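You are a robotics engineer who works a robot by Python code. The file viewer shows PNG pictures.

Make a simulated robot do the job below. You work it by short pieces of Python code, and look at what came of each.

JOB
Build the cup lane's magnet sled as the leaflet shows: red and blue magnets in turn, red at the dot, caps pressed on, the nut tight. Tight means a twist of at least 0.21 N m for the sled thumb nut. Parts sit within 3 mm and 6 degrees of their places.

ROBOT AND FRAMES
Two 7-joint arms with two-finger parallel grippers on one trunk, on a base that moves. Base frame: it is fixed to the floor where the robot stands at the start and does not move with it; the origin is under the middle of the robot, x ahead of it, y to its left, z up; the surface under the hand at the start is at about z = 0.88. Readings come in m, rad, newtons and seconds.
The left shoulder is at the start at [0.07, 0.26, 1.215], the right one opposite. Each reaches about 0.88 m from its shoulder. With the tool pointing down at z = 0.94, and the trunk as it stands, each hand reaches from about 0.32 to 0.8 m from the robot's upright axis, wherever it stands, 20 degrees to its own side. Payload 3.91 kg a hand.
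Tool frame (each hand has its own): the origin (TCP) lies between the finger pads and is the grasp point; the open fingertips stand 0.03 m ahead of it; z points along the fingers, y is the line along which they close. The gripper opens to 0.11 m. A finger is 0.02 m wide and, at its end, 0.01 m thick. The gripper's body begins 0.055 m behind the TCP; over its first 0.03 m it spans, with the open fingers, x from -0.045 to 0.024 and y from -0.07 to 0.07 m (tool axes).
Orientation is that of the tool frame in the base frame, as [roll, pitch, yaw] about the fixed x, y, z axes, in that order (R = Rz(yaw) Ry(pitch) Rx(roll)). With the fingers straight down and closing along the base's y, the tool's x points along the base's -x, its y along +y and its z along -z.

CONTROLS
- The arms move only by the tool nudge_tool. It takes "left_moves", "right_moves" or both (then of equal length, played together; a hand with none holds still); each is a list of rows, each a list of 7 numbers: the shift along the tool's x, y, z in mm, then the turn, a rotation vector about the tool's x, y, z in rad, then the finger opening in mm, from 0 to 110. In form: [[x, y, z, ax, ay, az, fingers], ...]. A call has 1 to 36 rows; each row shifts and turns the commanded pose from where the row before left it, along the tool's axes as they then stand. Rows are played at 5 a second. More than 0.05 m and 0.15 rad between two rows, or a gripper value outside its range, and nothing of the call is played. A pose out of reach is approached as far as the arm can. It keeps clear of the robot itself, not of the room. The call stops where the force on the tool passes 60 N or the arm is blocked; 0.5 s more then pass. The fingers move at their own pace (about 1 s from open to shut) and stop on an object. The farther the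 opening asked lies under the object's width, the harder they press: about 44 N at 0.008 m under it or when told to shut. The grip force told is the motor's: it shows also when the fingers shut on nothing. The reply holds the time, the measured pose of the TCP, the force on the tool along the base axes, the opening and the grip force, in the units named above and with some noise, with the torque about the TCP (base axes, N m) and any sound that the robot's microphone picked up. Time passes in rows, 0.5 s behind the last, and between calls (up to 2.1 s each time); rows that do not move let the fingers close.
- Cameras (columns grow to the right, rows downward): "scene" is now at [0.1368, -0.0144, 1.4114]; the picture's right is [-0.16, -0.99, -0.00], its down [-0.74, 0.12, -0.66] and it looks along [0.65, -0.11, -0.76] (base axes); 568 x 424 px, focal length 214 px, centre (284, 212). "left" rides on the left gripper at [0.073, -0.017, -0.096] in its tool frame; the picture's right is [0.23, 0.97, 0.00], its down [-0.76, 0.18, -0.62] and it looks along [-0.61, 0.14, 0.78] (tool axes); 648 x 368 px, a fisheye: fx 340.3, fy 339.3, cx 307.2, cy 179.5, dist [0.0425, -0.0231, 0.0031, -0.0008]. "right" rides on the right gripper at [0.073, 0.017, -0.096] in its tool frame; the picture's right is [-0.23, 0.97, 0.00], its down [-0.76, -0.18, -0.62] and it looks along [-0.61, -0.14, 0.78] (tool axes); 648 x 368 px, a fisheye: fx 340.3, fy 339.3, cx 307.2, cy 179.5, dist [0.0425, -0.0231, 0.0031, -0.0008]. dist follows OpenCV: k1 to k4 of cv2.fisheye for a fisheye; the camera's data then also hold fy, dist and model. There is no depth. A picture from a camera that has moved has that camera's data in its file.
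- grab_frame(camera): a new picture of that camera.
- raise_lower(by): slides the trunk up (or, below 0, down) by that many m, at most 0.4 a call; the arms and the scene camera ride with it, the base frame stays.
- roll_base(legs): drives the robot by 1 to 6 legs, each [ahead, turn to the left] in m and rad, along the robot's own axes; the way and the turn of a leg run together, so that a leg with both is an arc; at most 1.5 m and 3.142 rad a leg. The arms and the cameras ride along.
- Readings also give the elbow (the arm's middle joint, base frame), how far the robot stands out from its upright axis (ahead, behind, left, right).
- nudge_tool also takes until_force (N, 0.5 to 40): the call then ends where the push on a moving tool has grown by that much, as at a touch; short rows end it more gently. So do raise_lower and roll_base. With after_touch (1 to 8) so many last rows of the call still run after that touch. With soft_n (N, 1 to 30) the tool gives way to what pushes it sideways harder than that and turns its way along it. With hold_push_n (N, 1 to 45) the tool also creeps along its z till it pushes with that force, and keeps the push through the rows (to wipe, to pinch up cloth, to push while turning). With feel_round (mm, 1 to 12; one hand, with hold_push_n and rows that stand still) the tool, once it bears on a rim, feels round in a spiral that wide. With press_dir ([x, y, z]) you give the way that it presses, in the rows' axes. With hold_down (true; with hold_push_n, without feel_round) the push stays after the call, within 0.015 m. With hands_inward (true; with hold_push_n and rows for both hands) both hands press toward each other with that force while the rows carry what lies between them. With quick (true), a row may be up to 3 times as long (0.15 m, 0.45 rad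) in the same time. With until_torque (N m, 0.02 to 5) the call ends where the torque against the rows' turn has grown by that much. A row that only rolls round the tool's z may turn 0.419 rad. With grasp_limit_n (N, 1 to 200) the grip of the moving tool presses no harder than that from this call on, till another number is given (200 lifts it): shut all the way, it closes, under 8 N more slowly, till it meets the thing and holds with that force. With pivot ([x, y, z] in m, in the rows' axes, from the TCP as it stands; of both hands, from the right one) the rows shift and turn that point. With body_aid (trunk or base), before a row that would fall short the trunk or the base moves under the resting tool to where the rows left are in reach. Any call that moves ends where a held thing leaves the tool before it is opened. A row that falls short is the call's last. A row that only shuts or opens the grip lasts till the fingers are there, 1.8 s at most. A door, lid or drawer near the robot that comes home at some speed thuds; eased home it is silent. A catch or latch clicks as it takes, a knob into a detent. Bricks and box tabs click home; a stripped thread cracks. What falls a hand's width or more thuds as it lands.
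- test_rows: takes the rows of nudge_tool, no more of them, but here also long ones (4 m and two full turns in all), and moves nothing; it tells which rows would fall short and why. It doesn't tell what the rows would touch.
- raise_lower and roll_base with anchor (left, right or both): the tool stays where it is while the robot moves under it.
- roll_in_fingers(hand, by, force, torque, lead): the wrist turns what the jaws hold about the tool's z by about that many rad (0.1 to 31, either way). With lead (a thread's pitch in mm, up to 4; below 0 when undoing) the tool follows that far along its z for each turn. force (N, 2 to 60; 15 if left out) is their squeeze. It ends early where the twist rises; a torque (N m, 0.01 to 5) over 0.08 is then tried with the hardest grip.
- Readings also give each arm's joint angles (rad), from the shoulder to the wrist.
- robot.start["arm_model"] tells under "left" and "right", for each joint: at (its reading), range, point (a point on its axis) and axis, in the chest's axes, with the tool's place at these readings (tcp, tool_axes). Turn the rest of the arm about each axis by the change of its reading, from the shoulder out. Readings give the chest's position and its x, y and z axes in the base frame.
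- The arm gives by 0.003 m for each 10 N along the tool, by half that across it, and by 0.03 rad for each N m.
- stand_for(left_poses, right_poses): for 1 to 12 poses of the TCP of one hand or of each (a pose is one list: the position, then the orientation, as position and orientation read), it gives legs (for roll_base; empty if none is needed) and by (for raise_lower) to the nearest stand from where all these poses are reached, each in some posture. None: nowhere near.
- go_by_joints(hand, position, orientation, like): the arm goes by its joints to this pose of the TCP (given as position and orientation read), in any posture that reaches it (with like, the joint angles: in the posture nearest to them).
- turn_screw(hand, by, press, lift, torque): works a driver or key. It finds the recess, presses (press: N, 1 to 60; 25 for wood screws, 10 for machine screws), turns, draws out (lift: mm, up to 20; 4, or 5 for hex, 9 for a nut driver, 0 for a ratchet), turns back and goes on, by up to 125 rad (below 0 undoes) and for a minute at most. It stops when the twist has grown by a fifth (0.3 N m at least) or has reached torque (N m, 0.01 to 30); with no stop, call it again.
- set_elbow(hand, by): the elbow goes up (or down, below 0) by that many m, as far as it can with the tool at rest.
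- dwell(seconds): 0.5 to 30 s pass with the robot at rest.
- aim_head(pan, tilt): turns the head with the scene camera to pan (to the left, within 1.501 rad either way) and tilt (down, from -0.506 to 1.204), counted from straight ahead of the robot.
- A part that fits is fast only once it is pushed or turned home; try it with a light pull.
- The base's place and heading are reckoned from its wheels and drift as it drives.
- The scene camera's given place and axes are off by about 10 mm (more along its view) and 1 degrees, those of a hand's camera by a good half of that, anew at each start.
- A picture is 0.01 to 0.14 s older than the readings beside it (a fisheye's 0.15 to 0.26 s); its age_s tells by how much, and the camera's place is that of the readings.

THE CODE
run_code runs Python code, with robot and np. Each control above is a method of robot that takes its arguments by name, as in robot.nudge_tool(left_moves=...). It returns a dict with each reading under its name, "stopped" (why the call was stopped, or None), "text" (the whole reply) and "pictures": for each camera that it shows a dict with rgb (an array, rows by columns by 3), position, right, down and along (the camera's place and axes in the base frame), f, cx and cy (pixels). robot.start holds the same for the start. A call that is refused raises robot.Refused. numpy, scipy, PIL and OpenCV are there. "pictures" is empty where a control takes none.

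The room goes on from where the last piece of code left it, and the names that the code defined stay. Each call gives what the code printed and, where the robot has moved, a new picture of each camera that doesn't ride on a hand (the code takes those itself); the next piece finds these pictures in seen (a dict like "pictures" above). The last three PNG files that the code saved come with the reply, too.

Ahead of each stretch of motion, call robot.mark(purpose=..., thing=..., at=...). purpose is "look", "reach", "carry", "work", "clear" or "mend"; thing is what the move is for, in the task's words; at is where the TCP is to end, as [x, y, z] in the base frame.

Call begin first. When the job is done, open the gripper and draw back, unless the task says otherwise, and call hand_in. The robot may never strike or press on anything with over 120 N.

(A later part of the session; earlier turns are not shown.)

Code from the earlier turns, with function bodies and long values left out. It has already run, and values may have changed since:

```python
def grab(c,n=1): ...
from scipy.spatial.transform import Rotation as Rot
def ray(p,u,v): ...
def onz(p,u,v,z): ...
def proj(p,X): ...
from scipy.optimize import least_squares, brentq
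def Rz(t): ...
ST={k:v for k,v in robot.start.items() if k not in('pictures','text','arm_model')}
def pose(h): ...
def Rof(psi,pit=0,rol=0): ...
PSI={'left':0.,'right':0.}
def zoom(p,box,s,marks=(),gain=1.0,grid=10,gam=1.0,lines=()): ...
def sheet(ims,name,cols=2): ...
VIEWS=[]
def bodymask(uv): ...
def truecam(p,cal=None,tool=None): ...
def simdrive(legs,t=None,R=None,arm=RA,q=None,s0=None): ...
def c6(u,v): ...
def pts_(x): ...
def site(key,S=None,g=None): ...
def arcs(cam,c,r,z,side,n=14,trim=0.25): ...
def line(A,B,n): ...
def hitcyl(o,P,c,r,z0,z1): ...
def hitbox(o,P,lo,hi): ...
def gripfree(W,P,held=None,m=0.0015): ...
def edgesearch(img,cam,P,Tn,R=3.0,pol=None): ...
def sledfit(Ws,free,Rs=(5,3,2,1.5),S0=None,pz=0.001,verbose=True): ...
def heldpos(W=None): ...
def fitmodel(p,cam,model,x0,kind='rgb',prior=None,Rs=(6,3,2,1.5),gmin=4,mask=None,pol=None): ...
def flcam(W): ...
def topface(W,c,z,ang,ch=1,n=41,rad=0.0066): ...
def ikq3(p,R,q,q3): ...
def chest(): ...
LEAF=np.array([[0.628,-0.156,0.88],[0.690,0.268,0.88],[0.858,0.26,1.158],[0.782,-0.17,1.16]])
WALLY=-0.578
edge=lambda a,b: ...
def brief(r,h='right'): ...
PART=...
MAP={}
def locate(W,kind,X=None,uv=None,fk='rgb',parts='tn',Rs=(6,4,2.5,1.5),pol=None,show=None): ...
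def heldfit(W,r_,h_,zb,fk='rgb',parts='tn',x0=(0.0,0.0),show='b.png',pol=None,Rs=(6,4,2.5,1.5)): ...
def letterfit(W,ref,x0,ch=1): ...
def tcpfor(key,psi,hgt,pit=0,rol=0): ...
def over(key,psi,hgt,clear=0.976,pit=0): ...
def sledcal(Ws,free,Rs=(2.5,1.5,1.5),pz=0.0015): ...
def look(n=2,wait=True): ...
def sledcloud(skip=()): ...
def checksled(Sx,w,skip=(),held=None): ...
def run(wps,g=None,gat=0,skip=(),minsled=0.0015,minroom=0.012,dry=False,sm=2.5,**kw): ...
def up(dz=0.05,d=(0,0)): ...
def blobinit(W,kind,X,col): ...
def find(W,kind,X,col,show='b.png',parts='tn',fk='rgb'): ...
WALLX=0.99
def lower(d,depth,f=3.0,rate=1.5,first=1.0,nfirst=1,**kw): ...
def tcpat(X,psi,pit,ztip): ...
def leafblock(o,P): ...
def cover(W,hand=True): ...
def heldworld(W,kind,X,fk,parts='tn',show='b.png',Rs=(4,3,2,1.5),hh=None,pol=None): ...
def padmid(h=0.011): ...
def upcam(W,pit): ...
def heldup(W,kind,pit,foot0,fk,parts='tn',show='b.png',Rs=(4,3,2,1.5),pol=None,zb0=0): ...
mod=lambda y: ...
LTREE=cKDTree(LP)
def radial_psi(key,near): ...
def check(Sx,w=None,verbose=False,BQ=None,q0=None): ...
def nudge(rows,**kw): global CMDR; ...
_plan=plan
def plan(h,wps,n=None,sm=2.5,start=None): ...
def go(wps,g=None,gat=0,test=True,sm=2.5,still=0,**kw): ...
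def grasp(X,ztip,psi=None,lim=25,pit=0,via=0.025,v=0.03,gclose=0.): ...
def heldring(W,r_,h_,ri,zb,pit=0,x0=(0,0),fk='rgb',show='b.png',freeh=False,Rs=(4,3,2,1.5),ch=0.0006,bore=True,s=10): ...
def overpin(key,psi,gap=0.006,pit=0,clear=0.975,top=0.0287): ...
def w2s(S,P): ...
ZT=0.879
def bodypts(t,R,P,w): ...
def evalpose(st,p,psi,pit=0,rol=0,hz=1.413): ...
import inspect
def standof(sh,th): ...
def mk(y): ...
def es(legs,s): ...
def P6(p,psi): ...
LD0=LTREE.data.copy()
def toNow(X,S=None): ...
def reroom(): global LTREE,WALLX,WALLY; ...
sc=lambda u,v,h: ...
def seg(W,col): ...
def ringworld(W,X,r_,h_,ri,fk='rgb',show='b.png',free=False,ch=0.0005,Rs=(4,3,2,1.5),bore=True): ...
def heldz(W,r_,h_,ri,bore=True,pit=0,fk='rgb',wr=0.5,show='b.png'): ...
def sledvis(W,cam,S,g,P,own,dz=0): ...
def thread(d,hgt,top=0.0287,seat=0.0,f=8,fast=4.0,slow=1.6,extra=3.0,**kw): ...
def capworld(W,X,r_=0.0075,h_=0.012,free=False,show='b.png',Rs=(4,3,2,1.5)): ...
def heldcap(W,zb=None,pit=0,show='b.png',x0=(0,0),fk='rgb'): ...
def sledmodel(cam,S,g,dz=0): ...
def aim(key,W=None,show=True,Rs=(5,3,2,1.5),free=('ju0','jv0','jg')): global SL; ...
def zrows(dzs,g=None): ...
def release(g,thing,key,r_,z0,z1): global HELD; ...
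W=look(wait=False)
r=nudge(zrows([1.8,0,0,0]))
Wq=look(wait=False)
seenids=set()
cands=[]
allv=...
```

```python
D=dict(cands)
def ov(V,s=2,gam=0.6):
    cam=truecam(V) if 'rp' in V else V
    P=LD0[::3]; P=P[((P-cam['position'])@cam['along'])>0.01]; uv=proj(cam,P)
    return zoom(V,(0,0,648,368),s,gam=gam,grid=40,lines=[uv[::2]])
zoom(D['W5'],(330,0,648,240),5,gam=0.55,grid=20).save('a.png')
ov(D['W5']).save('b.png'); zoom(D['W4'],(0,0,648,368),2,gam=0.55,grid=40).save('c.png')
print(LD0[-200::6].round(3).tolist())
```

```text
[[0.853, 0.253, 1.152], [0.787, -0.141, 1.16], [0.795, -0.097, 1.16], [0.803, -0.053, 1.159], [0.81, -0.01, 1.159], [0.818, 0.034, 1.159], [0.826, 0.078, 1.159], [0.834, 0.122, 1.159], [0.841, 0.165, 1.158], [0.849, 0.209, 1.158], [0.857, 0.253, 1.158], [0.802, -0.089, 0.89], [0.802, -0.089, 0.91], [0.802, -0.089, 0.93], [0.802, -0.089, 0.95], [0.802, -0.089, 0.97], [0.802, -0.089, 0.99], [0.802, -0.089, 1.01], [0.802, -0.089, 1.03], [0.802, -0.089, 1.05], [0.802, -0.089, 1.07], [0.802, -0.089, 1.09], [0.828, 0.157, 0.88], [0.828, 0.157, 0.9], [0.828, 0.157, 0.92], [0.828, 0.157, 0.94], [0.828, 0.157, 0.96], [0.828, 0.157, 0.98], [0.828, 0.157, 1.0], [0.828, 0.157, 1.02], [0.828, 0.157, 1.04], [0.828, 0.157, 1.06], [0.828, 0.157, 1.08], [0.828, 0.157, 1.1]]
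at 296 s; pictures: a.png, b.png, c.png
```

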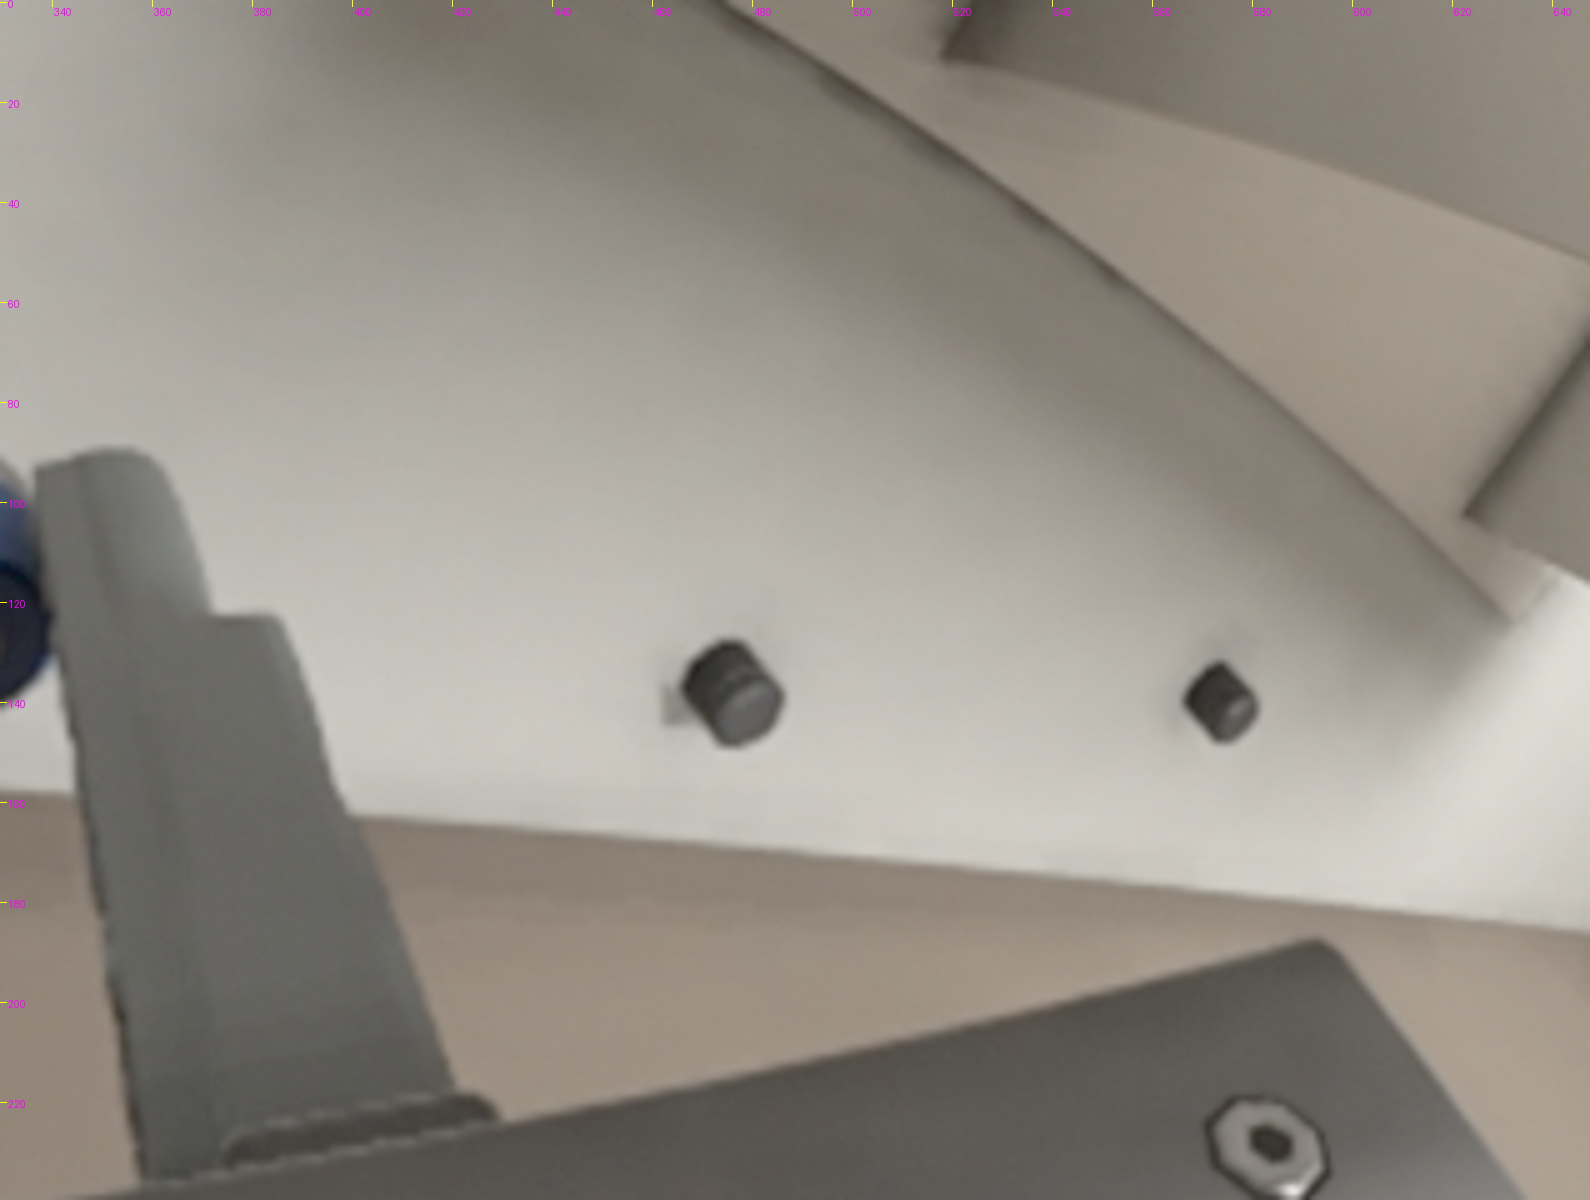

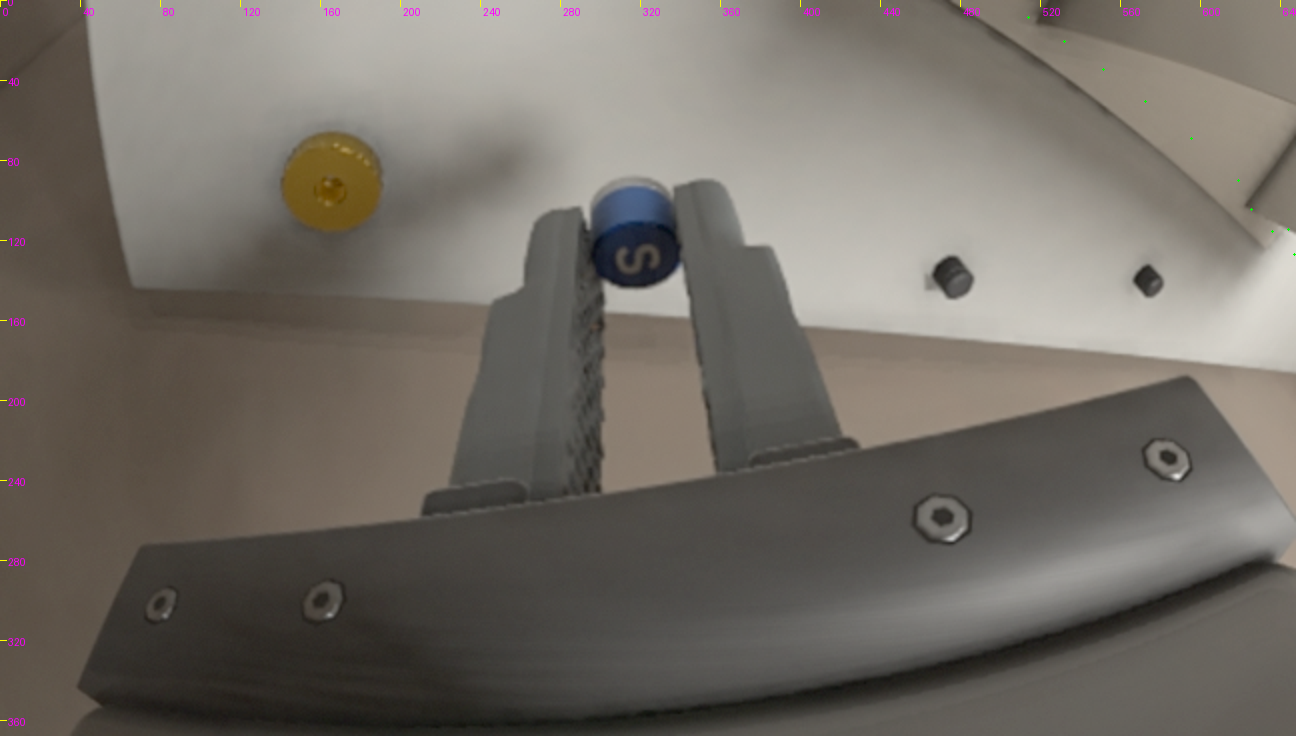

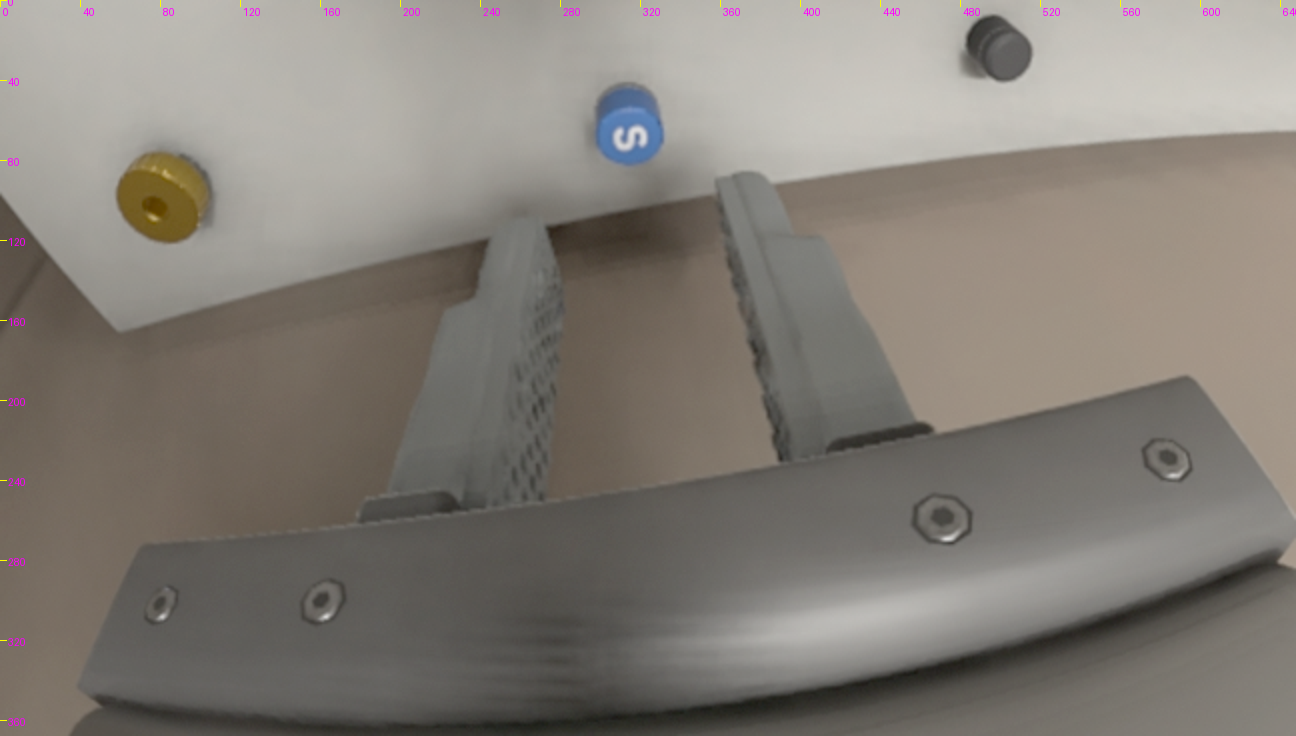

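```python
def ov(V,box=(0,0,648,368),s=2,gam=0.6):
    cam=truecam(V) if 'rp' in V else V
    P=np.vstack([edge(LEAF[i],LEAF[(i+1)%4]) for i in range(4)]+[edge(np.array([0.822,-0.089,0.88]),np.array([0.822,-0.089,1.16]))[::2],edge(np.array([0.848,0.157,0.88]),np.array([0.848,0.157,1.16]))[::2]]); P=P[((P-cam['position'])@cam['along'])>0.01]; uv=proj(cam,P)
    return zoom(V,box,s,gam=gam,grid=40,lines=[uv])
ov(D['R2'],(400,0,648,260),5).save('a.png')
L=[]
for k,v in allv:
    if v['rgb'].shape[1]!=648: continue
    P=np.array([[0.822,-0.089,1.0]]); 
    if (P[0]-v['position'])@v['along']<=0: continue
    uv=proj(v,P)[0]
    if 0<uv[0]<648 and 0<uv[1]<368 and bodymask(uv[None])[0] and not leafblock(np.array(v['position']),P)[0]: L.append((k,v)); print(k,uv.round(),np.round(v['position'],3))
```

```text
W5 [629. 123.] [ 0.799 -0.281  1.07 ]
V29_ [629. 123.] [ 0.799 -0.281  1.07 ]
at 296 s; pictures: a.png
```

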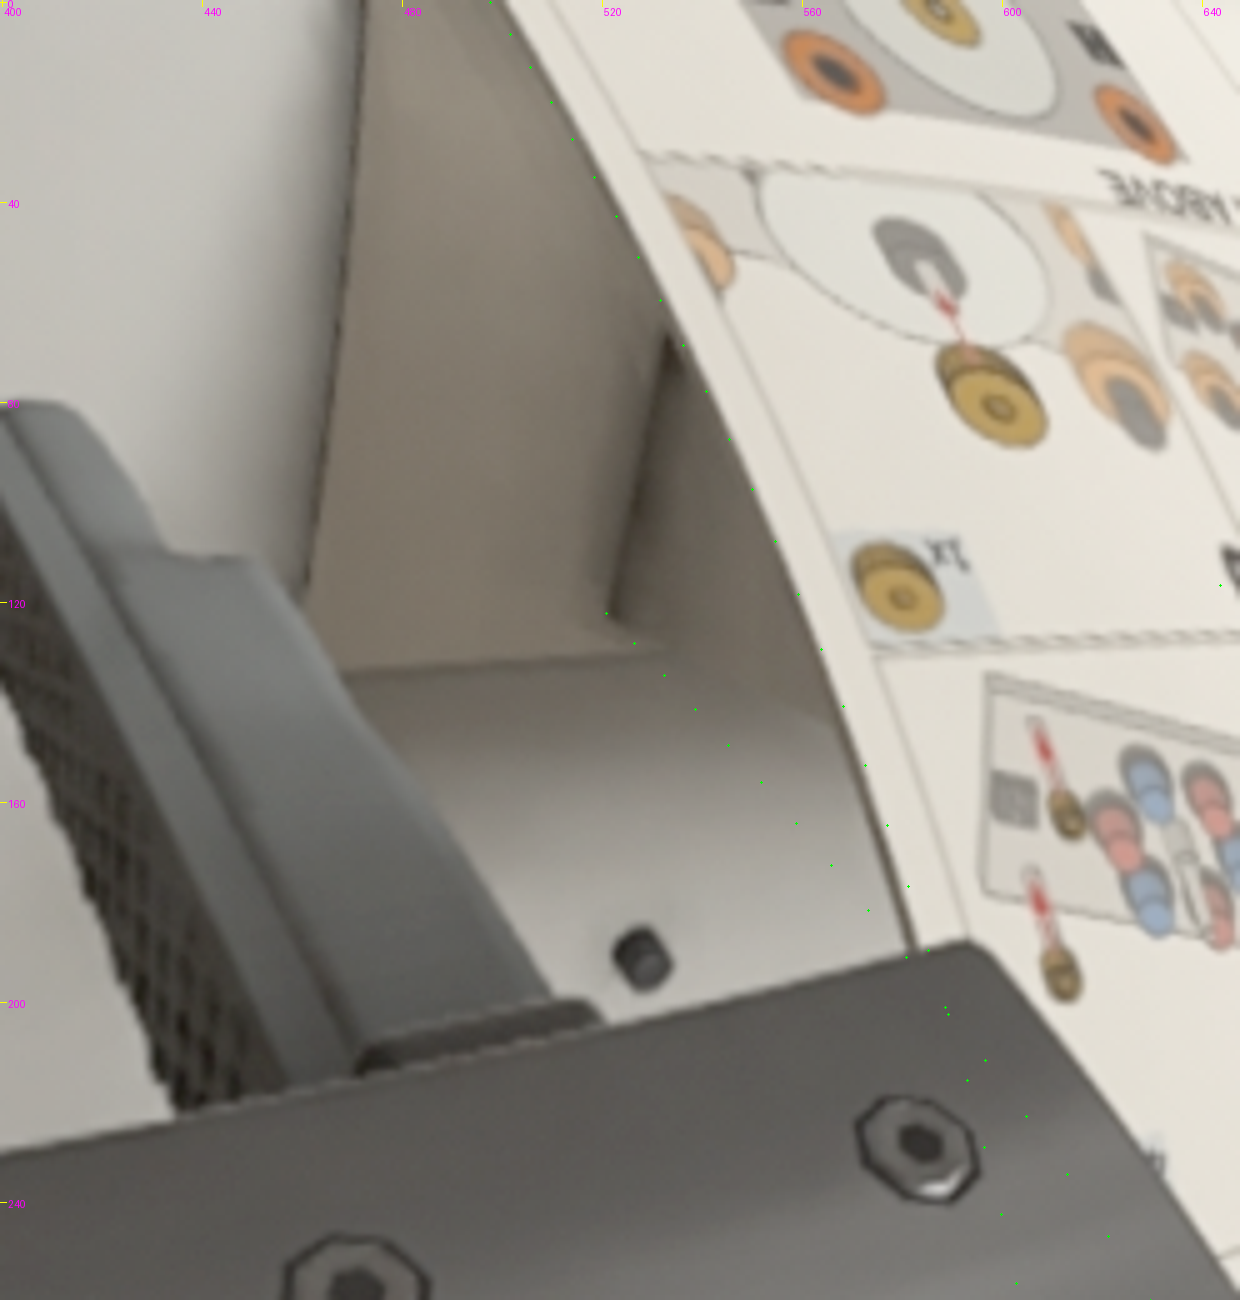

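```python
cW=truecam(D['W5']); cR=D['R2']
def onplane(cam,u,v,P0,n):
    d=ray(cam,u,v); d=d[1] if isinstance(d,tuple) else d; o=np.array(cam['position']); return o+d*((P0-o)@n)/(d@n)
print('foot1',onz(cW,518.5,12,ZT+0.003),onz(cR,521.5,123,ZT+0.003),'front',onz(cR,533,66,ZT+0.003))
print('foot2',onz(cW,622.5,103,ZT+0.003))
e=(LEAF[1]-LEAF[0]); e[2]=0; e/=np.linalg.norm(e)
F1=onz(cW,518.5,12,ZT+0.003); F2=onz(cW,622.5,103,ZT+0.003)
for uv in [(560,22.5),(600,35.5),(647,52)]: print(onplane(cW,*uv,F1,e))
print(onplane(cR,564,144,onz(cR,521.5,123,ZT+0.003),e)); print(onplane(cW,647,116,F2,e))
print('plate back edge',[onz(cW,*uv,ZT+0.002) for uv in [(474,0),(550,51),(632,124)]],[onz(cR,*uv,ZT+0.002) for uv in [(470,134),(530,130)]])
print('table back edge',[onz(cW,*uv,ZT) for uv in [(400,163),(500,171),(640,185)]])
for V in (D['W5'],D['W4'],D['V28_']):
    for X in ((0.9345,-0.0582),(0.9147,0.097)):
        try:
            uv=proj(truecam(V),[*X,ZT])[0]
            if 0<uv[0]<640 and uv[1]>0: capworld(V,X,*PART['cap'],show=None,Rs=(8,5,3,2,1.5))
        except Exception as ex: print(ex)
```

```text
foot1 [ 0.8226 -0.0854  0.882 ] [ 0.8129 -0.0833  0.882 ] front [ 0.7399 -0.0752  0.882 ]
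foot2 [0.85   0.1661 0.882 ]
[ 0.8123 -0.0839  0.9175]
[ 0.804  -0.0827  0.9475]
[ 0.7942 -0.0813  0.9785]
[ 0.7904 -0.08    0.9633]
[0.8393 0.1676 0.9183]
plate back edge [array([ 0.8286, -0.1271,  0.881 ]), array([ 0.8392, -0.0271,  0.881 ]), array([0.8699, 0.247 , 0.881 ])] [array([ 0.8163, -0.1531,  0.881 ]), array([ 0.8261, -0.0681,  0.881 ])]
table back edge [array([ 0.9788, -0.1151,  0.879 ]), array([0.9809, 0.0221, 0.879 ]), array([0.9901, 0.5739, 0.879 ])]
at [ 0.9373 -0.0552] r,h [ 7.74 13.21] rms 0.17 36
at [0.9178 0.1059] r,h [ 7.66 13.46] rms 0.2 36
at [ 0.9383 -0.0542] r,h [ 7.86 13.11] rms 0.11 36
at [ 0.938  -0.0545] r,h [ 7.82 13.61] rms 0.18 36
at 296 s; pictures: none, as the robot has not moved
```

```python
keep=~((np.hypot(LD0[:,0]-0.812,LD0[:,1]+0.089)<0.0115)&(LD0[:,2]<1.125))&~((np.hypot(LD0[:,0]-0.838,LD0[:,1]-0.157)<0.0115)&(LD0[:,2]<1.125))
print((~keep).sum())
ax=np.array([e[1],-e[0],0]); fins=[]
for F in (np.array([0.8226,-0.0854,0.882]),np.array([0.85,0.1661,0.882])):
    for h in np.arange(0,0.22,0.005):
        for b in (0,0.015,0.03):
            for s_ in (0,0.008): fins.append(F-ax*(0.298*h+b)+[0,0,h]+e*s_)
LD0=np.vstack([LD0[keep],fins]); SL=np.array([0.4634,0.160,-1.584]); reroom()
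MAP['cap3']=toNow([0.938,-0.0545]); MAP['cap4']=toNow([0.918,0.106]); print(MAP['cap3'],MAP['cap4'],WALLX)
def evalp(st,p,psi,pit=0,rol=0,hz=1.411,q3s=(-2.2,-1.95,-1.72),q0=None,w=0.028,full=False):
    B=np.array([st[0],st[1],hz]);Q=Rz(st[2]);R=Rof(psi,pit,rol);res=[]
    for q3p in q3s:
        q=np.array([1.2,0.7,-2.0,1.3,-1.0,-0.1,2.0] if q0 is None else q0);q3=q3p
        for it in range(5):
            q,er,P=ikq3(Q.T@(np.array(p)-B),Q.T@R,q,q3); m3=q3+2.566; m5=q[4]+1.466
            if m5>min(m3-0.08,0.25): break
            q3=max(q3-max(min(m3-0.05,0.28)-m5,0.02)*0.8,-2.55)
        P=P@Q.T+B; Sp,N=bodypts(np.array(p),R,P,w); dl=LTREE.query(Sp[:,:3])[0]-Sp[:,3]; dw=WALLX-Sp[:,0]-Sp[:,3]; N=np.array(N)
        res.append(dict(e=round(float(er),4),q=q.round(2),leaf={n:round(float(dl[N==n].min()),3) for n in ('upper','elbow','fore','wrist','cam','grip')},wx=(round(float(dw.min()),3),N[dw.argmin()]),wy=round(float((Sp[:,1]-Sp[:,3]-WALLY).min()),3),P=P))
    return res
for sh,th in [((0.425,-0.075),0.6),((0.425,0.0),0.75),((0.39,0.0),0.6),((0.36,0.0),0.5),((0.39,-0.06),0.6)]:
    st=standof(sh,th); print(sh,np.round(st,3),round(np.hypot(*(MAP['cap4']-sh)),3))
    for r_ in evalp(st,[*MAP['cap4'],0.9125],0.05): print('   ',r_['e'],r_['q'],r_['leaf'],r_['wx'],r_['P'][3].round(3),r_['P'][4].round(3),r_['P'][5].round(3))
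```

```text
92
[ 0.9386 -0.0447] [0.9177 0.1157] 0.9909085229204204
(0.425, -0.075) [0.22 0.1  0.6 ] 0.528
    0.0 [ 1.37  0.51 -2.2   1.02 -0.84  0.19  2.76] {'upper': 0.098, 'elbow': 0.084, 'fore': 0.028, 'wrist': 0.018, 'cam': 0.017, 'grip': 0.062} (0.017, np.str_('wrist')) [ 0.79  -0.024  1.324] [0.904 0.121 1.179] [0.918 0.116 1.103]
    0.0 [ 1.28  0.54 -1.95  0.97 -0.99  0.08  2.61] {'upper': 0.077, 'elbow': 0.063, 'fore': 0.034, 'wrist': 0.027, 'cam': 0.017, 'grip': 0.062} (0.017, np.str_('wrist')) [ 0.786 -0.035  1.304] [0.912 0.119 1.18 ] [0.918 0.116 1.103]
    0.0 [ 1.2   0.56 -1.72  0.91 -1.11 -0.04  2.49] {'upper': 0.06, 'elbow': 0.046, 'fore': 0.034, 'wrist': 0.033, 'cam': 0.017, 'grip': 0.062} (0.015, np.str_('wrist')) [ 0.781 -0.042  1.285] [0.92  0.114 1.18 ] [0.918 0.116 1.103]
(0.425, 0.0) [0.197 0.143 0.75 ] 0.506
    0.0 [ 1.36  0.84 -2.2   1.18 -0.79  0.14  2.72] {'upper': 0.11, 'elbow': 0.096, 'fore': 0.033, 'wrist': 0.022, 'cam': 0.017, 'grip': 0.062} (0.017, np.str_('wrist')) [ 0.797 -0.014  1.337] [0.908 0.12  1.179] [0.918 0.116 1.103]
    0.0 [ 1.26  0.87 -1.95  1.14 -0.92  0.06  2.6 ] {'upper': 0.091, 'elbow': 0.077, 'fore': 0.036, 'wrist': 0.028, 'cam': 0.017, 'grip': 0.062} (0.017, np.str_('wrist')) [ 0.792 -0.027  1.318] [0.914 0.118 1.18 ] [0.918 0.116 1.103]
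    0.0 [ 1.15  0.88 -1.72  1.11 -1.03 -0.03  2.51] {'upper': 0.074, 'elbow': 0.06, 'fore': 0.037, 'wrist': 0.033, 'cam': 0.017, 'grip': 0.062} (0.015, np.str_('wrist')) [ 0.787 -0.036  1.3  ] [0.92  0.114 1.18 ] [0.918 0.116 1.103]
(0.39, 0.0) [0.185 0.175 0.6  ] 0.54
    0.0 [ 1.35  0.63 -2.2   0.95 -0.83  0.25  2.6 ] {'upper': 0.103, 'elbow': 0.089, 'fore': 0.021, 'wrist': 0.014, 'cam': 0.017, 'grip': 0.062} (0.017, np.str_('wrist')) [0.758 0.008 1.322] [0.9   0.125 1.178] [0.918 0.116 1.103]
    0.0 [ 1.26  0.65 -1.95  0.88 -0.97  0.15  2.45] {'upper': 0.087, 'elbow': 0.073, 'fore': 0.025, 'wrist': 0.023, 'cam': 0.017, 'grip': 0.062} (0.017, np.str_('wrist')) [ 0.754 -0.001  1.304] [0.909 0.123 1.179] [0.918 0.116 1.103]
    0.0 [ 1.19  0.66 -1.72  0.83 -1.08  0.03  2.32] {'upper': 0.074, 'elbow': 0.06, 'fore': 0.024, 'wrist': 0.031, 'cam': 0.017, 'grip': 0.062} (0.017, np.str_('wrist')) [ 0.748 -0.006  1.288] [0.916 0.117 1.18 ] [0.918 0.116 1.103]
(0.36, 0.0) [0.174 0.195 0.5  ] 0.57
    0.0 [ 1.3   0.44 -2.2   0.66 -0.88  0.38  2.46] {'upper': 0.102, 'elbow': 0.088, 'fore': 0.008, 'wrist': 0.006, 'cam': 0.017, 'grip': 0.062} (0.017, np.str_('wrist')) [0.721 0.038 1.301] [0.894 0.133 1.174] [0.918 0.116 1.103]
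    0.0 [ 1.24  0.43 -1.95  0.53 -1.03  0.26  2.25] {'upper': 0.093, 'elbow': 0.079, 'fore': 0.011, 'wrist': 0.017, 'cam': 0.017, 'grip': 0.062} (0.017, np.str_('wrist')) [0.715 0.043 1.285] [0.904 0.131 1.177] [0.918 0.116 1.103]
    0.0 [ 1.19  0.4  -1.72  0.38 -1.13  0.14  2.06] {'upper': 0.09, 'elbow': 0.076, 'fore': 0.011, 'wrist': 0.026, 'cam': 0.017, 'grip': 0.062} (0.017, np.str_('wrist')) [0.709 0.056 1.273] [0.912 0.125 1.179] [0.918 0.116 1.103]
(0.39, -0.06) [0.185 0.115 0.6  ] 0.556
    0.0 [ 1.33  0.48 -2.2   0.8  -0.86  0.31  2.63] {'upper': 0.095, 'elbow': 0.081, 'fore': 0.016, 'wrist': 0.01, 'cam': 0.017, 'grip': 0.062} (0.017, np.str_('wrist')) [0.75  0.002 1.311] [0.896 0.126 1.176] [0.918 0.116 1.103]
    0.0 [ 1.26  0.49 -1.95  0.72 -1.01  0.19  2.46] {'upper': 0.081, 'elbow': 0.067, 'fore': 0.02, 'wrist': 0.019, 'cam': 0.017, 'grip': 0.062} (0.017, np.str_('wrist')) [ 0.746 -0.002  1.294] [0.906 0.124 1.179] [0.918 0.116 1.103]
    0.0 [ 1.2   0.49 -1.72  0.63 -1.11  0.06  2.31] {'upper': 0.071, 'elbow': 0.057, 'fore': 0.021, 'wrist': 0.029, 'cam': 0.017, 'grip': 0.062} (0.017, np.str_('wrist')) [ 0.741 -0.002  1.28 ] [0.915 0.119 1.18 ] [0.918 0.116 1.103]
at 296 s; pictures: none, as the robot has not moved
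```

```python
def simpath(st,start,wps,hz=1.411,q0=None,verbose=False,q3s=(-2.2,-1.95,-1.72),w=0.028,sm=2.5):
    """start: (p,psi,pit)"""
    old=PSI['right']; PSI['right']=start[1]
    try: rows,Sx=_plan('right',wps,None,sm,(np.array(start[0],float),Rof(start[1],start[2])))
    finally: PSI['right']=old
    worst={}; q=q0; q7=[];q4=[];es_=[]
    for i,s in enumerate(Sx):
        rs=evalp(st,s[:3],*s[3:6],hz=hz,q3s=q3s,q0=q,w=w); q=rs[1]['q'] if len(rs)>1 else rs[0]['q']
        for r_ in rs:
            for k,v in list(r_['leaf'].items())+[('wx',r_['wx'][0]),('wy',r_['wy'])]:
                if k not in worst or v<worst[k][0]: worst[k]=(v,i)
            q7.append(r_['q'][6]);q4.append(r_['q'][3]);es_.append(r_['e'])
        if verbose: print(i,s[:5].round(3),rs[1]['q'],rs[1]['e'],min(min(r_['leaf'].values()) for r_ in rs),rs[1]['wx'][0],rs[1]['P'][3].round(2))
    print({k:v for k,v in worst.items() if v[0]<0.06},'q7',min(q7),max(q7),'q4',max(q4),'ik',max(es_),'rows',len(Sx)); return Sx
def testat(st,Sx,hz=None):
    """ask test_rows about these poses as seen from another stand"""
    s1=ST['robot x, y, heading']; dth=s1[2]-st[2]; t,R=pose('right'); rows=[]; dz=0 if hz is None else ST['chest position'][2]-hz
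    for s in Sx:
        p=np.r_[np.array(s1[:2])+Rz(dth)[:2,:2]@(s[:2]-np.array(st[:2])),s[2]+dz]; Rn=Rof(s[3]+dth,s[4],s[5])
        rows.append([*map(float,R.T@(p-t)*1000),*map(float,Rot.from_matrix(R.T@Rn).as_rotvec()),28.]); t,R=p,Rn
    return robot.test_rows(right_moves=rows[:36])['text']
c3,c4=MAP['cap3'],MAP['cap4']
def outpath(key,psi=1.9): return [dict(p=[0.89,-0.2,0.945],psi=0.1,pit=-0.03),dict(p=[0.84,-0.275,0.955],psi=0.2),dict(p=[0.68,-0.27,0.96],psi=0.7),dict(p=[0.60,-0.2,0.96],psi=1.2),dict(p=[0.605,-0.05,0.962],psi=1.6),dict(p=[0.575,0.1,0.975],psi=psi),dict(p=[*site(key),0.98],psi=psi),dict(p=[*site(key),0.947],psi=psi,v=0.02)]
for sh,th in [((0.41,-0.05),0.57),((0.40,-0.02),0.57)]:
    st=standof(sh,th); print(sh,np.round(st,3))
    for key,psi in (('LF',2.0),('LN',2.3)):
        Sx=simpath(st,([*c4,0.9125],0.05,0),[dict(p=[c4[0],c4[1]-0.005,0.93],psi=0.05,v=0.02),dict(p=[0.915,-0.05,0.935],psi=0.05)]+outpath(key,psi),verbose=(key=='LN' and sh[0]==0.41))
        print(testat(st,Sx[-36:]))
```

```text
(0.41, -0.05) [0.211 0.131 0.57 ]
{'elbow': (0.051, 0), 'fore': (0.028, 0), 'wrist': (0.018, 0), 'cam': (0.015, 7), 'grip': (0.018, 20), 'wx': (0.015, 1)} q7 1.29 2.7 q4 2.4 ik 0.0 rows 35
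every row is in reach
0 [0.918 0.115 0.916 0.05  0.   ] [ 1.29  0.56 -1.95  0.94 -1.    0.1   2.55] 0.0 0.018 0.017 [ 0.77 -0.03  1.31]
1 [0.918 0.103 0.923 0.05  0.   ] [ 1.3   0.6  -1.95  1.   -1.    0.08  2.56] 0.0 0.023 0.017 [ 0.78 -0.04  1.31]
2 [0.917 0.077 0.93  0.05  0.   ] [ 1.31  0.67 -1.95  1.07 -1.    0.07  2.55] 0.0 0.029 0.018 [ 0.78 -0.07  1.32]
3 [0.916 0.039 0.932 0.05  0.   ] [ 1.31  0.76 -1.95  1.14 -0.99  0.05  2.52] 0.0 0.036 0.018 [ 0.78 -0.1   1.33]
4 [ 0.916 -0.001  0.933  0.05  -0.   ] [ 1.31  0.85 -1.95  1.18 -0.97  0.05  2.47] 0.0 0.043 0.019 [ 0.77 -0.13  1.33]
5 [ 0.914 -0.04   0.935  0.053 -0.002] [ 1.3   0.93 -1.95  1.22 -0.96  0.04  2.42] 0.0 0.034 0.021 [ 0.76 -0.16  1.33]
6 [ 0.91  -0.08   0.937  0.061 -0.006] [ 1.3   1.02 -1.95  1.25 -0.94  0.04  2.36] 0.0 0.017 0.026 [ 0.75 -0.19  1.34]
7 [ 0.904 -0.119  0.94   0.073 -0.014] [ 1.29  1.1  -1.95  1.29 -0.92  0.03  2.29] 0.0 0.017 0.034 [ 0.74 -0.22  1.34]
8 [ 0.897 -0.158  0.942  0.086 -0.021] [ 1.27  1.18 -1.95  1.3  -0.89  0.04  2.22] 0.0 0.043 0.042 [ 0.73 -0.25  1.35]
9 [ 0.886 -0.195  0.945  0.107 -0.024] [ 1.26  1.26 -1.95  1.32 -0.87  0.05  2.14] 0.0 0.045 0.052 [ 0.71 -0.27  1.36]
10 [ 0.87  -0.23   0.949  0.141 -0.018] [ 1.24  1.34 -1.95  1.35 -0.86  0.06  2.06] 0.0 0.049 0.066 [ 0.69 -0.3   1.36]
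11 [ 0.845 -0.257  0.953  0.196 -0.007] [ 1.23  1.42 -1.95  1.41 -0.85  0.05  1.97] 0.0 0.057 0.087 [ 0.67 -0.32  1.37]
12 [ 0.814 -0.271  0.956  0.284 -0.001] [ 1.2   1.5  -1.95  1.51 -0.82  0.01  1.89] 0.0 0.06 0.113 [ 0.65 -0.34  1.38]
13 [ 0.776 -0.273  0.957  0.401  0.   ] [ 1.17  1.57 -1.95  1.66 -0.79 -0.06  1.8 ] 0.0 0.056 0.146 [ 0.63 -0.36  1.39]
14 [ 0.736 -0.272  0.958  0.525  0.   ] [ 1.11  1.63 -1.95  1.79 -0.74 -0.13  1.71] 0.0 0.032 0.18 [ 0.61 -0.37  1.4 ]
15 [ 0.699 -0.268  0.959  0.65   0.   ] [ 1.04  1.68 -1.95  1.91 -0.68 -0.21  1.61] 0.0 0.032 0.213 [ 0.6  -0.38  1.41]
16 [ 0.669 -0.257  0.96   0.779  0.   ] [ 0.98  1.7  -1.95  2.01 -0.63 -0.29  1.51] 0.0 0.049 0.24 [ 0.6  -0.38  1.41]
17 [ 0.646 -0.24   0.96   0.911  0.   ] [ 0.94  1.69 -1.95  2.09 -0.6  -0.37  1.42] 0.0 0.057 0.261 [ 0.6  -0.38  1.41]
18 [ 0.625 -0.222  0.96   1.045  0.   ] [ 0.89  1.67 -1.95  2.17 -0.58 -0.46  1.34] 0.0 0.05 0.282 [ 0.6  -0.38  1.41]
19 [ 0.609 -0.198  0.96   1.172  0.   ] [ 0.88  1.62 -1.95  2.24 -0.59 -0.54  1.28] 0.0 0.03 0.295 [ 0.61 -0.37  1.4 ]
20 [ 0.602 -0.166  0.96   1.288  0.   ] [ 0.91  1.55 -1.95  2.3  -0.67 -0.62  1.3 ] 0.0 0.021 0.275 [ 0.63 -0.36  1.38]
21 [ 0.602 -0.127  0.961  1.394  0.   ] [ 0.98  1.43 -1.95  2.34 -0.81 -0.68  1.4 ] 0.0 0.029 0.246 [ 0.66 -0.33  1.35]
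22 [ 0.604 -0.088  0.962  1.501  0.   ] [ 1.03  1.28 -1.95  2.36 -0.95 -0.71  1.52] 0.0 0.033 0.215 [ 0.69 -0.29  1.33]
23 [ 0.603 -0.052  0.963  1.615  0.   ] [ 1.08  1.14 -1.95  2.38 -1.07 -0.72  1.61] 0.0 0.038 0.188 [ 0.72 -0.25  1.31]
24 [ 0.599 -0.02   0.965  1.741  0.   ] [ 1.11  1.01 -1.95  2.39 -1.17 -0.72  1.67] 0.0 0.046 0.169 [ 0.74 -0.2   1.3 ]
25 [0.593 0.009 0.967 1.875 0.   ] [ 1.17  0.89 -2.    2.4  -1.21 -0.71  1.7 ] 0.0 0.057 0.152 [ 0.76 -0.15  1.3 ]
26 [0.588 0.037 0.97  2.008 0.   ] [ 1.25  0.75 -2.09  2.39 -1.2  -0.69  1.7 ] 0.0 0.064 0.138 [ 0.77 -0.1   1.3 ]
27 [0.582 0.066 0.972 2.142 0.   ] [ 1.3   0.63 -2.12  2.38 -1.2  -0.66  1.68] 0.0 0.069 0.133 [ 0.78 -0.06  1.31]
28 [0.57  0.094 0.974 2.245 0.   ] [ 1.33  0.5  -2.15  2.36 -1.2  -0.63  1.69] 0.0 0.076 0.135 [ 0.77 -0.01  1.31]
29 [0.549 0.121 0.976 2.295 0.   ] [ 1.36  0.35 -2.18  2.35 -1.19 -0.62  1.79] 0.0 0.085 0.145 [0.76 0.05 1.32]
30 [0.52  0.147 0.977 2.3   0.   ] [ 1.38  0.19 -2.21  2.34 -1.19 -0.6   1.94] 0.0 0.098 0.166 [0.74 0.11 1.32]
31 [0.49  0.173 0.978 2.3   0.   ] [ 1.39  0.03 -2.22  2.31 -1.18 -0.57  2.07] 0.0 0.119 0.195 [0.71 0.16 1.32]
32 [0.461 0.198 0.979 2.3   0.   ] [ 1.4  -0.11 -2.21  2.27 -1.18 -0.53  2.17] 0.0 0.148 0.226 [0.68 0.2  1.33]
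33 [0.439 0.217 0.974 2.3   0.   ] [ 1.38 -0.19 -2.21  2.21 -1.18 -0.5   2.2 ] 0.0 0.166 0.249 [0.66 0.22 1.33]
34 [0.429 0.226 0.962 2.3   0.   ] [ 1.35 -0.21 -2.21  2.16 -1.18 -0.5   2.18] 0.0 0.158 0.259 [0.65 0.23 1.31]
35 [0.428 0.226 0.951 2.3   0.   ] [ 1.32 -0.2  -2.22  2.12 -1.18 -0.52  2.14] 0.0 0.145 0.259 [0.65 0.22 1.3 ]
36 [0.428 0.226 0.947 2.3   0.   ] [ 1.3  -0.2  -2.22  2.11 -1.18 -0.52  2.13] 0.0 0.14 0.259 [0.65 0.22 1.3 ]
{'elbow': (0.051, 0), 'fore': (0.028, 0), 'wrist': (0.018, 0), 'cam': (0.017, 6), 'grip': (0.021, 20), 'wx': (0.015, 1)} q7 1.28 2.7 q4 2.4 ik 0.0 rows 37
every row is in reach
(0.4, -0.02) [0.201 0.161 0.57 ]
{'elbow': (0.056, 0), 'fore': (0.027, 0), 'wrist': (0.017, 0), 'cam': (0.015, 7), 'grip': (0.018, 20), 'wx': (0.017, 0)} q7 1.17 2.65 q4 2.39 ik 0.0 rows 35
every row is in reach
{'elbow': (0.056, 0), 'fore': (0.027, 0), 'wrist': (0.018, 0), 'cam': (0.017, 6), 'grip': (0.021, 20), 'wx': (0.016, 1)} q7 1.18 2.65 q4 2.4 ik 0.0 rows 37
every row is in reach
at 296 s; pictures: scene
```

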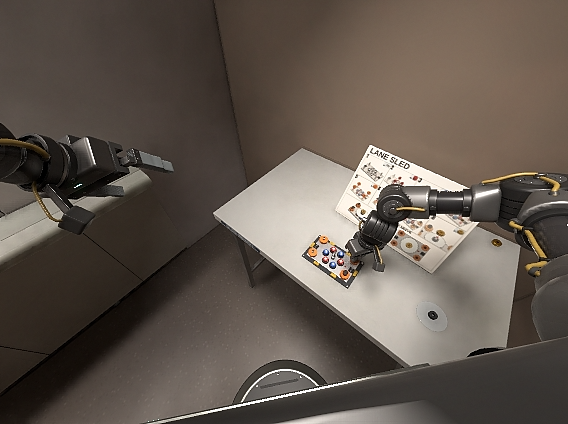

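```python
S2=(0.211,0.131,0.57)
p=grab('scene'); print([onz(p,*uv,0).round(2) for uv in [(147,283),(20,375),(213,228)]],[onz(p,*uv,0.9).round(2) for uv in [(150,178),(5,270)]])
dsc=MAP['disc']; C=site('C'); nut=np.array([0.927,-0.296])
for back,hz in ((0.085,1.411),(0.07,1.411)):
    M=tuple(es([[-back,0]],S2)); sh=np.array(M[:2])+Rz(M[2])[:2,:2]@[0.07,-0.26]; print(np.round(M,3),sh.round(3))
    Sx=simpath(M,([*dsc,0.915],1.3,0),[dict(p=[dsc[0]+0.01,dsc[1],0.945],psi=1.3,v=0.02),dict(p=[0.55,-0.1,0.96],psi=1.5),dict(p=[0.54,0.03,0.985],psi=1.7),dict(p=[*C,0.985],psi=1.8),dict(p=[*C,0.94],psi=1.8)],hz=hz); print(testat(M,Sx))
    for pit in (-0.06,-0.12):
        Sx=simpath(M,([*C,0.985],1.8,0),[dict(p=[0.55,0.0,0.975],psi=1.5),dict(p=[0.58,-0.21,0.965],psi=1.0),dict(p=[0.7,-0.29,0.96],psi=0.5),dict(p=tcpat(nut,0.0,pit,0.035),psi=0.0,pit=pit),dict(p=tcpat(nut,0.0,pit,0.002),psi=0.0,pit=pit)],hz=hz,w=0.045); print(testat(M,Sx))
```

```text
[array([-0.1,  1.3,  0. ]), array([-0.87,  1.35,  0.  ]), array([0.56, 1.33, 0.  ])] [array([0.27, 1.12, 0.9 ]), array([-0.31,  1.04,  0.9 ])]
[0.139 0.085 0.57 ] [ 0.339 -0.096]
{} q7 1.31 2.31 q4 2.36 ik 0.0 rows 15
every row is in reach
{'fore': (0.022, 22), 'grip': (0.044, 14), 'wx': (0.022, 21)} q7 1.6 2.35 q4 2.33 ik 0.0221 rows 23
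every row is in reach
{'fore': (0.043, 22), 'grip': (0.044, 14), 'wx': (0.027, 22)} q7 1.64 2.35 q4 2.33 ik 0.0113 rows 23
every row is in reach
[0.152 0.093 0.57 ] [ 0.351 -0.088]
{} q7 1.25 2.37 q4 2.39 ik 0.0 rows 15
every row is in reach
{'elbow': (0.051, 22), 'fore': (0.021, 22), 'grip': (0.044, 14), 'wx': (0.021, 21)} q7 1.61 2.41 q4 2.37 ik 0.0165 rows 23
every row is in reach
{'fore': (0.049, 22), 'grip': (0.044, 14), 'wx': (0.027, 22)} q7 1.61 2.41 q4 2.37 ik 0.0007 rows 23
every row is in reach
at 296 s; pictures: scene
```

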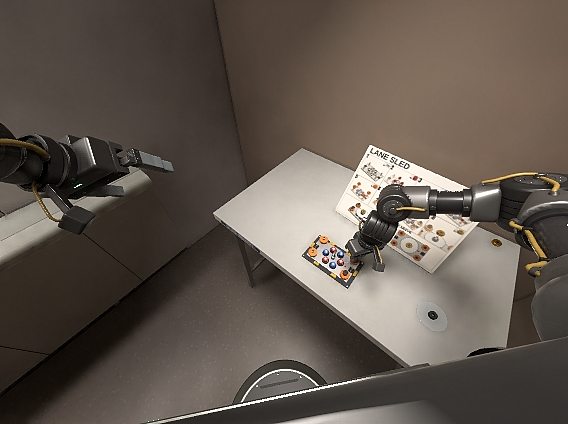

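```python
for st in (S2,standof((0.40,-0.03),0.57)):
    print(np.round(st,3))
    Sx=simpath(st,([*site('LF'),0.98],1.7,0),[dict(p=[0.59,0.08,0.975],psi=1.6),dict(p=[0.6,-0.1,0.96],psi=1.3),dict(p=[0.55,-0.18,0.95],psi=0.9),dict(p=[*dsc,0.945],psi=0.7,v=0.025),dict(p=[*dsc,0.915],psi=0.7,v=0.02)],verbose=(st is S2)); print(testat(st,Sx))
    Sx=simpath(st,([*dsc,0.915],0.7,0),[dict(p=[dsc[0]+0.01,dsc[1],0.935],psi=0.7,v=0.02),dict(p=[0.57,-0.16,0.95],psi=1.0),dict(p=[0.595,-0.05,0.965],psi=1.4),dict(p=[0.57,0.08,0.985],psi=1.7),dict(p=[*C,0.985],psi=1.8),dict(p=[*C,0.94],psi=1.8)]); print(testat(st,Sx))
    for pit in (-0.06,):
        Sx=simpath(st,([*C,0.985],1.8,0),[dict(p=[0.58,0.07,0.975],psi=1.6),dict(p=[0.6,-0.21,0.965],psi=1.0),dict(p=[0.7,-0.29,0.96],psi=0.5),dict(p=tcpat(nut,0.0,pit,0.035),psi=0.0,pit=pit),dict(p=tcpat(nut,0.0,pit,0.002),psi=0.0,pit=pit)],w=0.045); print(testat(st,Sx))
```

```text
[0.211 0.131 0.57 ]
0 [0.505 0.219 0.98  1.695 0.   ] [ 1.4   0.04 -2.12  2.18 -1.19 -0.45  2.54] 0.0 0.127 0.193 [0.72 0.16 1.33]
1 [0.517 0.198 0.979 1.681 0.   ] [ 1.39  0.11 -2.13  2.22 -1.2  -0.49  2.53] 0.0 0.114 0.179 [0.73 0.14 1.33]
2 [0.537 0.166 0.978 1.659 0.   ] [ 1.37  0.23 -2.13  2.27 -1.21 -0.54  2.48] 0.0 0.096 0.16 [0.75 0.09 1.32]
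3 [0.558 0.132 0.977 1.636 0.   ] [ 1.37  0.36 -2.15  2.32 -1.19 -0.58  2.4 ] 0.0 0.088 0.143 [0.77 0.05 1.32]
4 [0.577 0.098 0.975 1.608 0.   ] [ 1.34  0.52 -2.13  2.34 -1.2  -0.61  2.3 ] 0.0 0.078 0.133 [ 0.78 -0.01  1.32]
5 [0.589 0.061 0.973 1.564 0.   ] [ 1.29  0.67 -2.1   2.37 -1.2  -0.65  2.21] 0.0 0.071 0.133 [ 0.78 -0.07  1.31]
6 [0.593 0.022 0.97  1.503 0.   ] [ 1.23  0.83 -2.05  2.4  -1.2  -0.69  2.13] 0.0 0.061 0.144 [ 0.77 -0.13  1.3 ]
7 [ 0.595 -0.018  0.967  1.437  0.   ] [ 1.11  1.   -1.95  2.41 -1.19 -0.72  2.01] 0.0 0.053 0.167 [ 0.74 -0.2   1.3 ]
8 [ 0.598 -0.058  0.964  1.37   0.   ] [ 1.06  1.16 -1.95  2.39 -1.06 -0.74  1.85] 0.0 0.043 0.192 [ 0.72 -0.25  1.32]
9 [ 0.594 -0.094  0.96   1.285  0.   ] [ 1.    1.3  -1.95  2.38 -0.92 -0.74  1.71] 0.0 0.037 0.22 [ 0.69 -0.3   1.33]
10 [ 0.584 -0.125  0.957  1.172  0.   ] [ 0.91  1.41 -1.95  2.37 -0.77 -0.75  1.62] 0.0 0.037 0.246 [ 0.66 -0.33  1.35]
11 [ 0.567 -0.152  0.953  1.039  0.   ] [ 0.8   1.49 -1.95  2.36 -0.6  -0.76  1.57] 0.0 0.044 0.267 [ 0.64 -0.35  1.36]
12 [ 0.548 -0.171  0.95   0.918  0.   ] [ 0.67  1.53 -1.95  2.36 -0.41 -0.77  1.53] 0.0 0.065 0.28 [ 0.63 -0.36  1.37]
13 [ 0.526 -0.18   0.948  0.813  0.   ] [ 0.53  1.54 -1.95  2.37 -0.23 -0.81  1.51] 0.0 0.09 0.286 [ 0.62 -0.36  1.37]
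14 [ 0.506 -0.181  0.942  0.741  0.   ] [ 0.42  1.51 -1.95  2.37 -0.06 -0.86  1.47] 0.0 0.107 0.287 [ 0.62 -0.36  1.36]
15 [ 0.496 -0.181  0.93   0.705  0.   ] [ 0.35  1.47 -1.95  2.34  0.04 -0.87  1.45] 0.0 0.111 0.286 [ 0.62 -0.36  1.34]
16 [ 0.495 -0.181  0.919  0.7    0.   ] [ 0.34  1.44 -1.95  2.31  0.06 -0.87  1.45] 0.0 0.108 0.285 [ 0.62 -0.35  1.33]
17 [ 0.495 -0.181  0.915  0.7    0.   ] [ 0.34  1.43 -1.95  2.3   0.06 -0.86  1.45] 0.0 0.107 0.285 [ 0.62 -0.35  1.33]
{'grip': (0.037, 9)} q7 1.44 2.55 q4 2.41 ik 0.0 rows 18
every row is in reach
{'grip': (0.041, 5)} q7 1.46 2.68 q4 2.44 ik 0.0 rows 17
every row is in reach
{'grip': (0.025, 10), 'wx': (0.021, 22)} q7 1.45 2.75 q4 2.44 ik 0.0 rows 24
every row is in reach
[0.201 0.151 0.57 ]
{'grip': (0.037, 9)} q7 1.43 2.53 q4 2.39 ik 0.0 rows 18
every row is in reach
{'grip': (0.041, 5)} q7 1.44 2.66 q4 2.46 ik 0.0 rows 17
every row is in reach
{'grip': (0.025, 10), 'wx': (0.021, 22)} q7 1.38 2.73 q4 2.45 ik 0.0 rows 24
every row is in reach
at 296 s; pictures: scene
```

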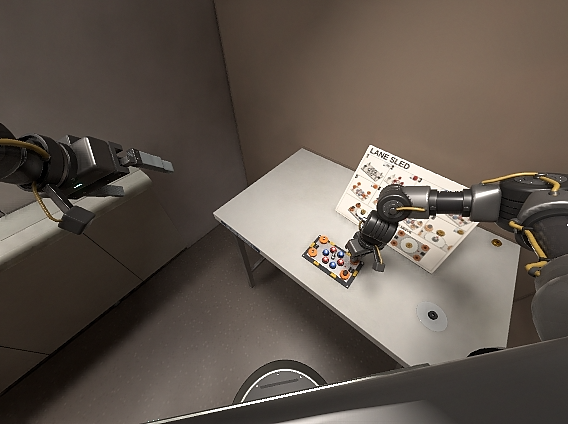

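```python
S2=(0.205,0.135,0.57); s0=np.array(ST['robot x, y, heading'])
y=least_squares(lambda y:es([[y[0],y[1]],[y[2],0]],s0)-np.array(S2),[0.06,-0.28,0.24]).x; legs2=[[round(float(y[0]),3),round(float(y[1]),3)],[round(float(y[2]),3),0.0]]; print(legs2,es(legs2,s0))
PA=np.array([0.69,-0.28,0.962])
simdrive(legs2,PA,Rof(0.6),q=np.array([1.12,1.37,-1.89,1.2,-0.82,0.2,1.7]))
release(28,'cap','RF',0.008,0.0203,0.0333)
robot.mark(purpose='reach',thing='cap',at=list(map(float,tcpat(MAP['cap3'],0.0,-0.07,0.004))))
r=run(up(0.034)+[dict(p=[0.555,-0.17,0.97],psi=0.85),dict(p=[0.62,-0.255,0.964],psi=0.7),dict(p=PA,psi=0.6)],skip=('RF',),minroom=0.02)
```

```text
[[0.05, -0.278], [0.258, 0.0]] [0.2053 0.1353 0.57  ]
[-0.046 -0.033  0.82 ] [ 1.18  1.42 -1.87  1.26 -0.89  0.14  1.7 ] 0.0 [ 0.514 -0.354  1.369]
[-0.036 -0.022  0.737] [ 1.22  1.33 -1.86  1.26 -0.94  0.1   1.68] 0.0 [ 0.513 -0.362  1.362]
[-0.024 -0.013  0.653] [ 1.25  1.24 -1.86  1.25 -0.98  0.08  1.67] 0.0 [ 0.512 -0.368  1.356]
[-0.012 -0.004  0.57 ] [ 1.28  1.15 -1.85  1.24 -1.01  0.06  1.66] 0.0 [ 0.512 -0.373  1.35 ]
[0.01 0.01 0.57] [ 1.27  1.22 -1.85  1.34 -1.    0.02  1.69] 0.0 [ 0.52  -0.381  1.355]
[0.075 0.052 0.57 ] [ 1.22  1.4  -1.87  1.59 -0.93 -0.07  1.72] 0.0 [ 0.543 -0.394  1.371]
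[0.14  0.094 0.57 ] [ 1.16  1.57 -1.91  1.77 -0.82 -0.14  1.69] 0.0 [ 0.563 -0.394  1.389]
[0.205 0.135 0.57 ] [ 1.09  1.72 -2.    1.89 -0.68 -0.18  1.61] 0.0 [ 0.584 -0.38   1.412]
[296.7] p [0.4974 0.091  0.9476] ang [ 0.9966 -0.101   0.0006] F [0.2, 0.3, 0.1] T [0.0, 0.01, -0.01] w 0.028 gf 0.1 elb [0.555, -0.1334, 1.3093] q [1.21, 0.84, -1.78, 1.81, -1.08, -0.41, 2.32]
clearance {'leaf': (0.045, 'grip', 15), 'wy': (0.114, 'elbow', 11), 'wx': (0.224, 'grip', 15)} q7 1.7 2.44 ik 0.0 rows 16
sled clearance (0.0188, 'r0', 0.0)
[300.4] p [ 0.6884 -0.2807  0.962 ] ang [ 0.6006  0.006  -0.0016] F [0.1, 0.1, -0.1] T [0.01, 0.01, -0.01] w 0.028 gf 0.0 elb [0.5135, -0.3477, 1.3724] q [1.12, 1.45, -1.84, 1.26, -0.88, 0.14, 1.7]
at 300 s; pictures: scene
```

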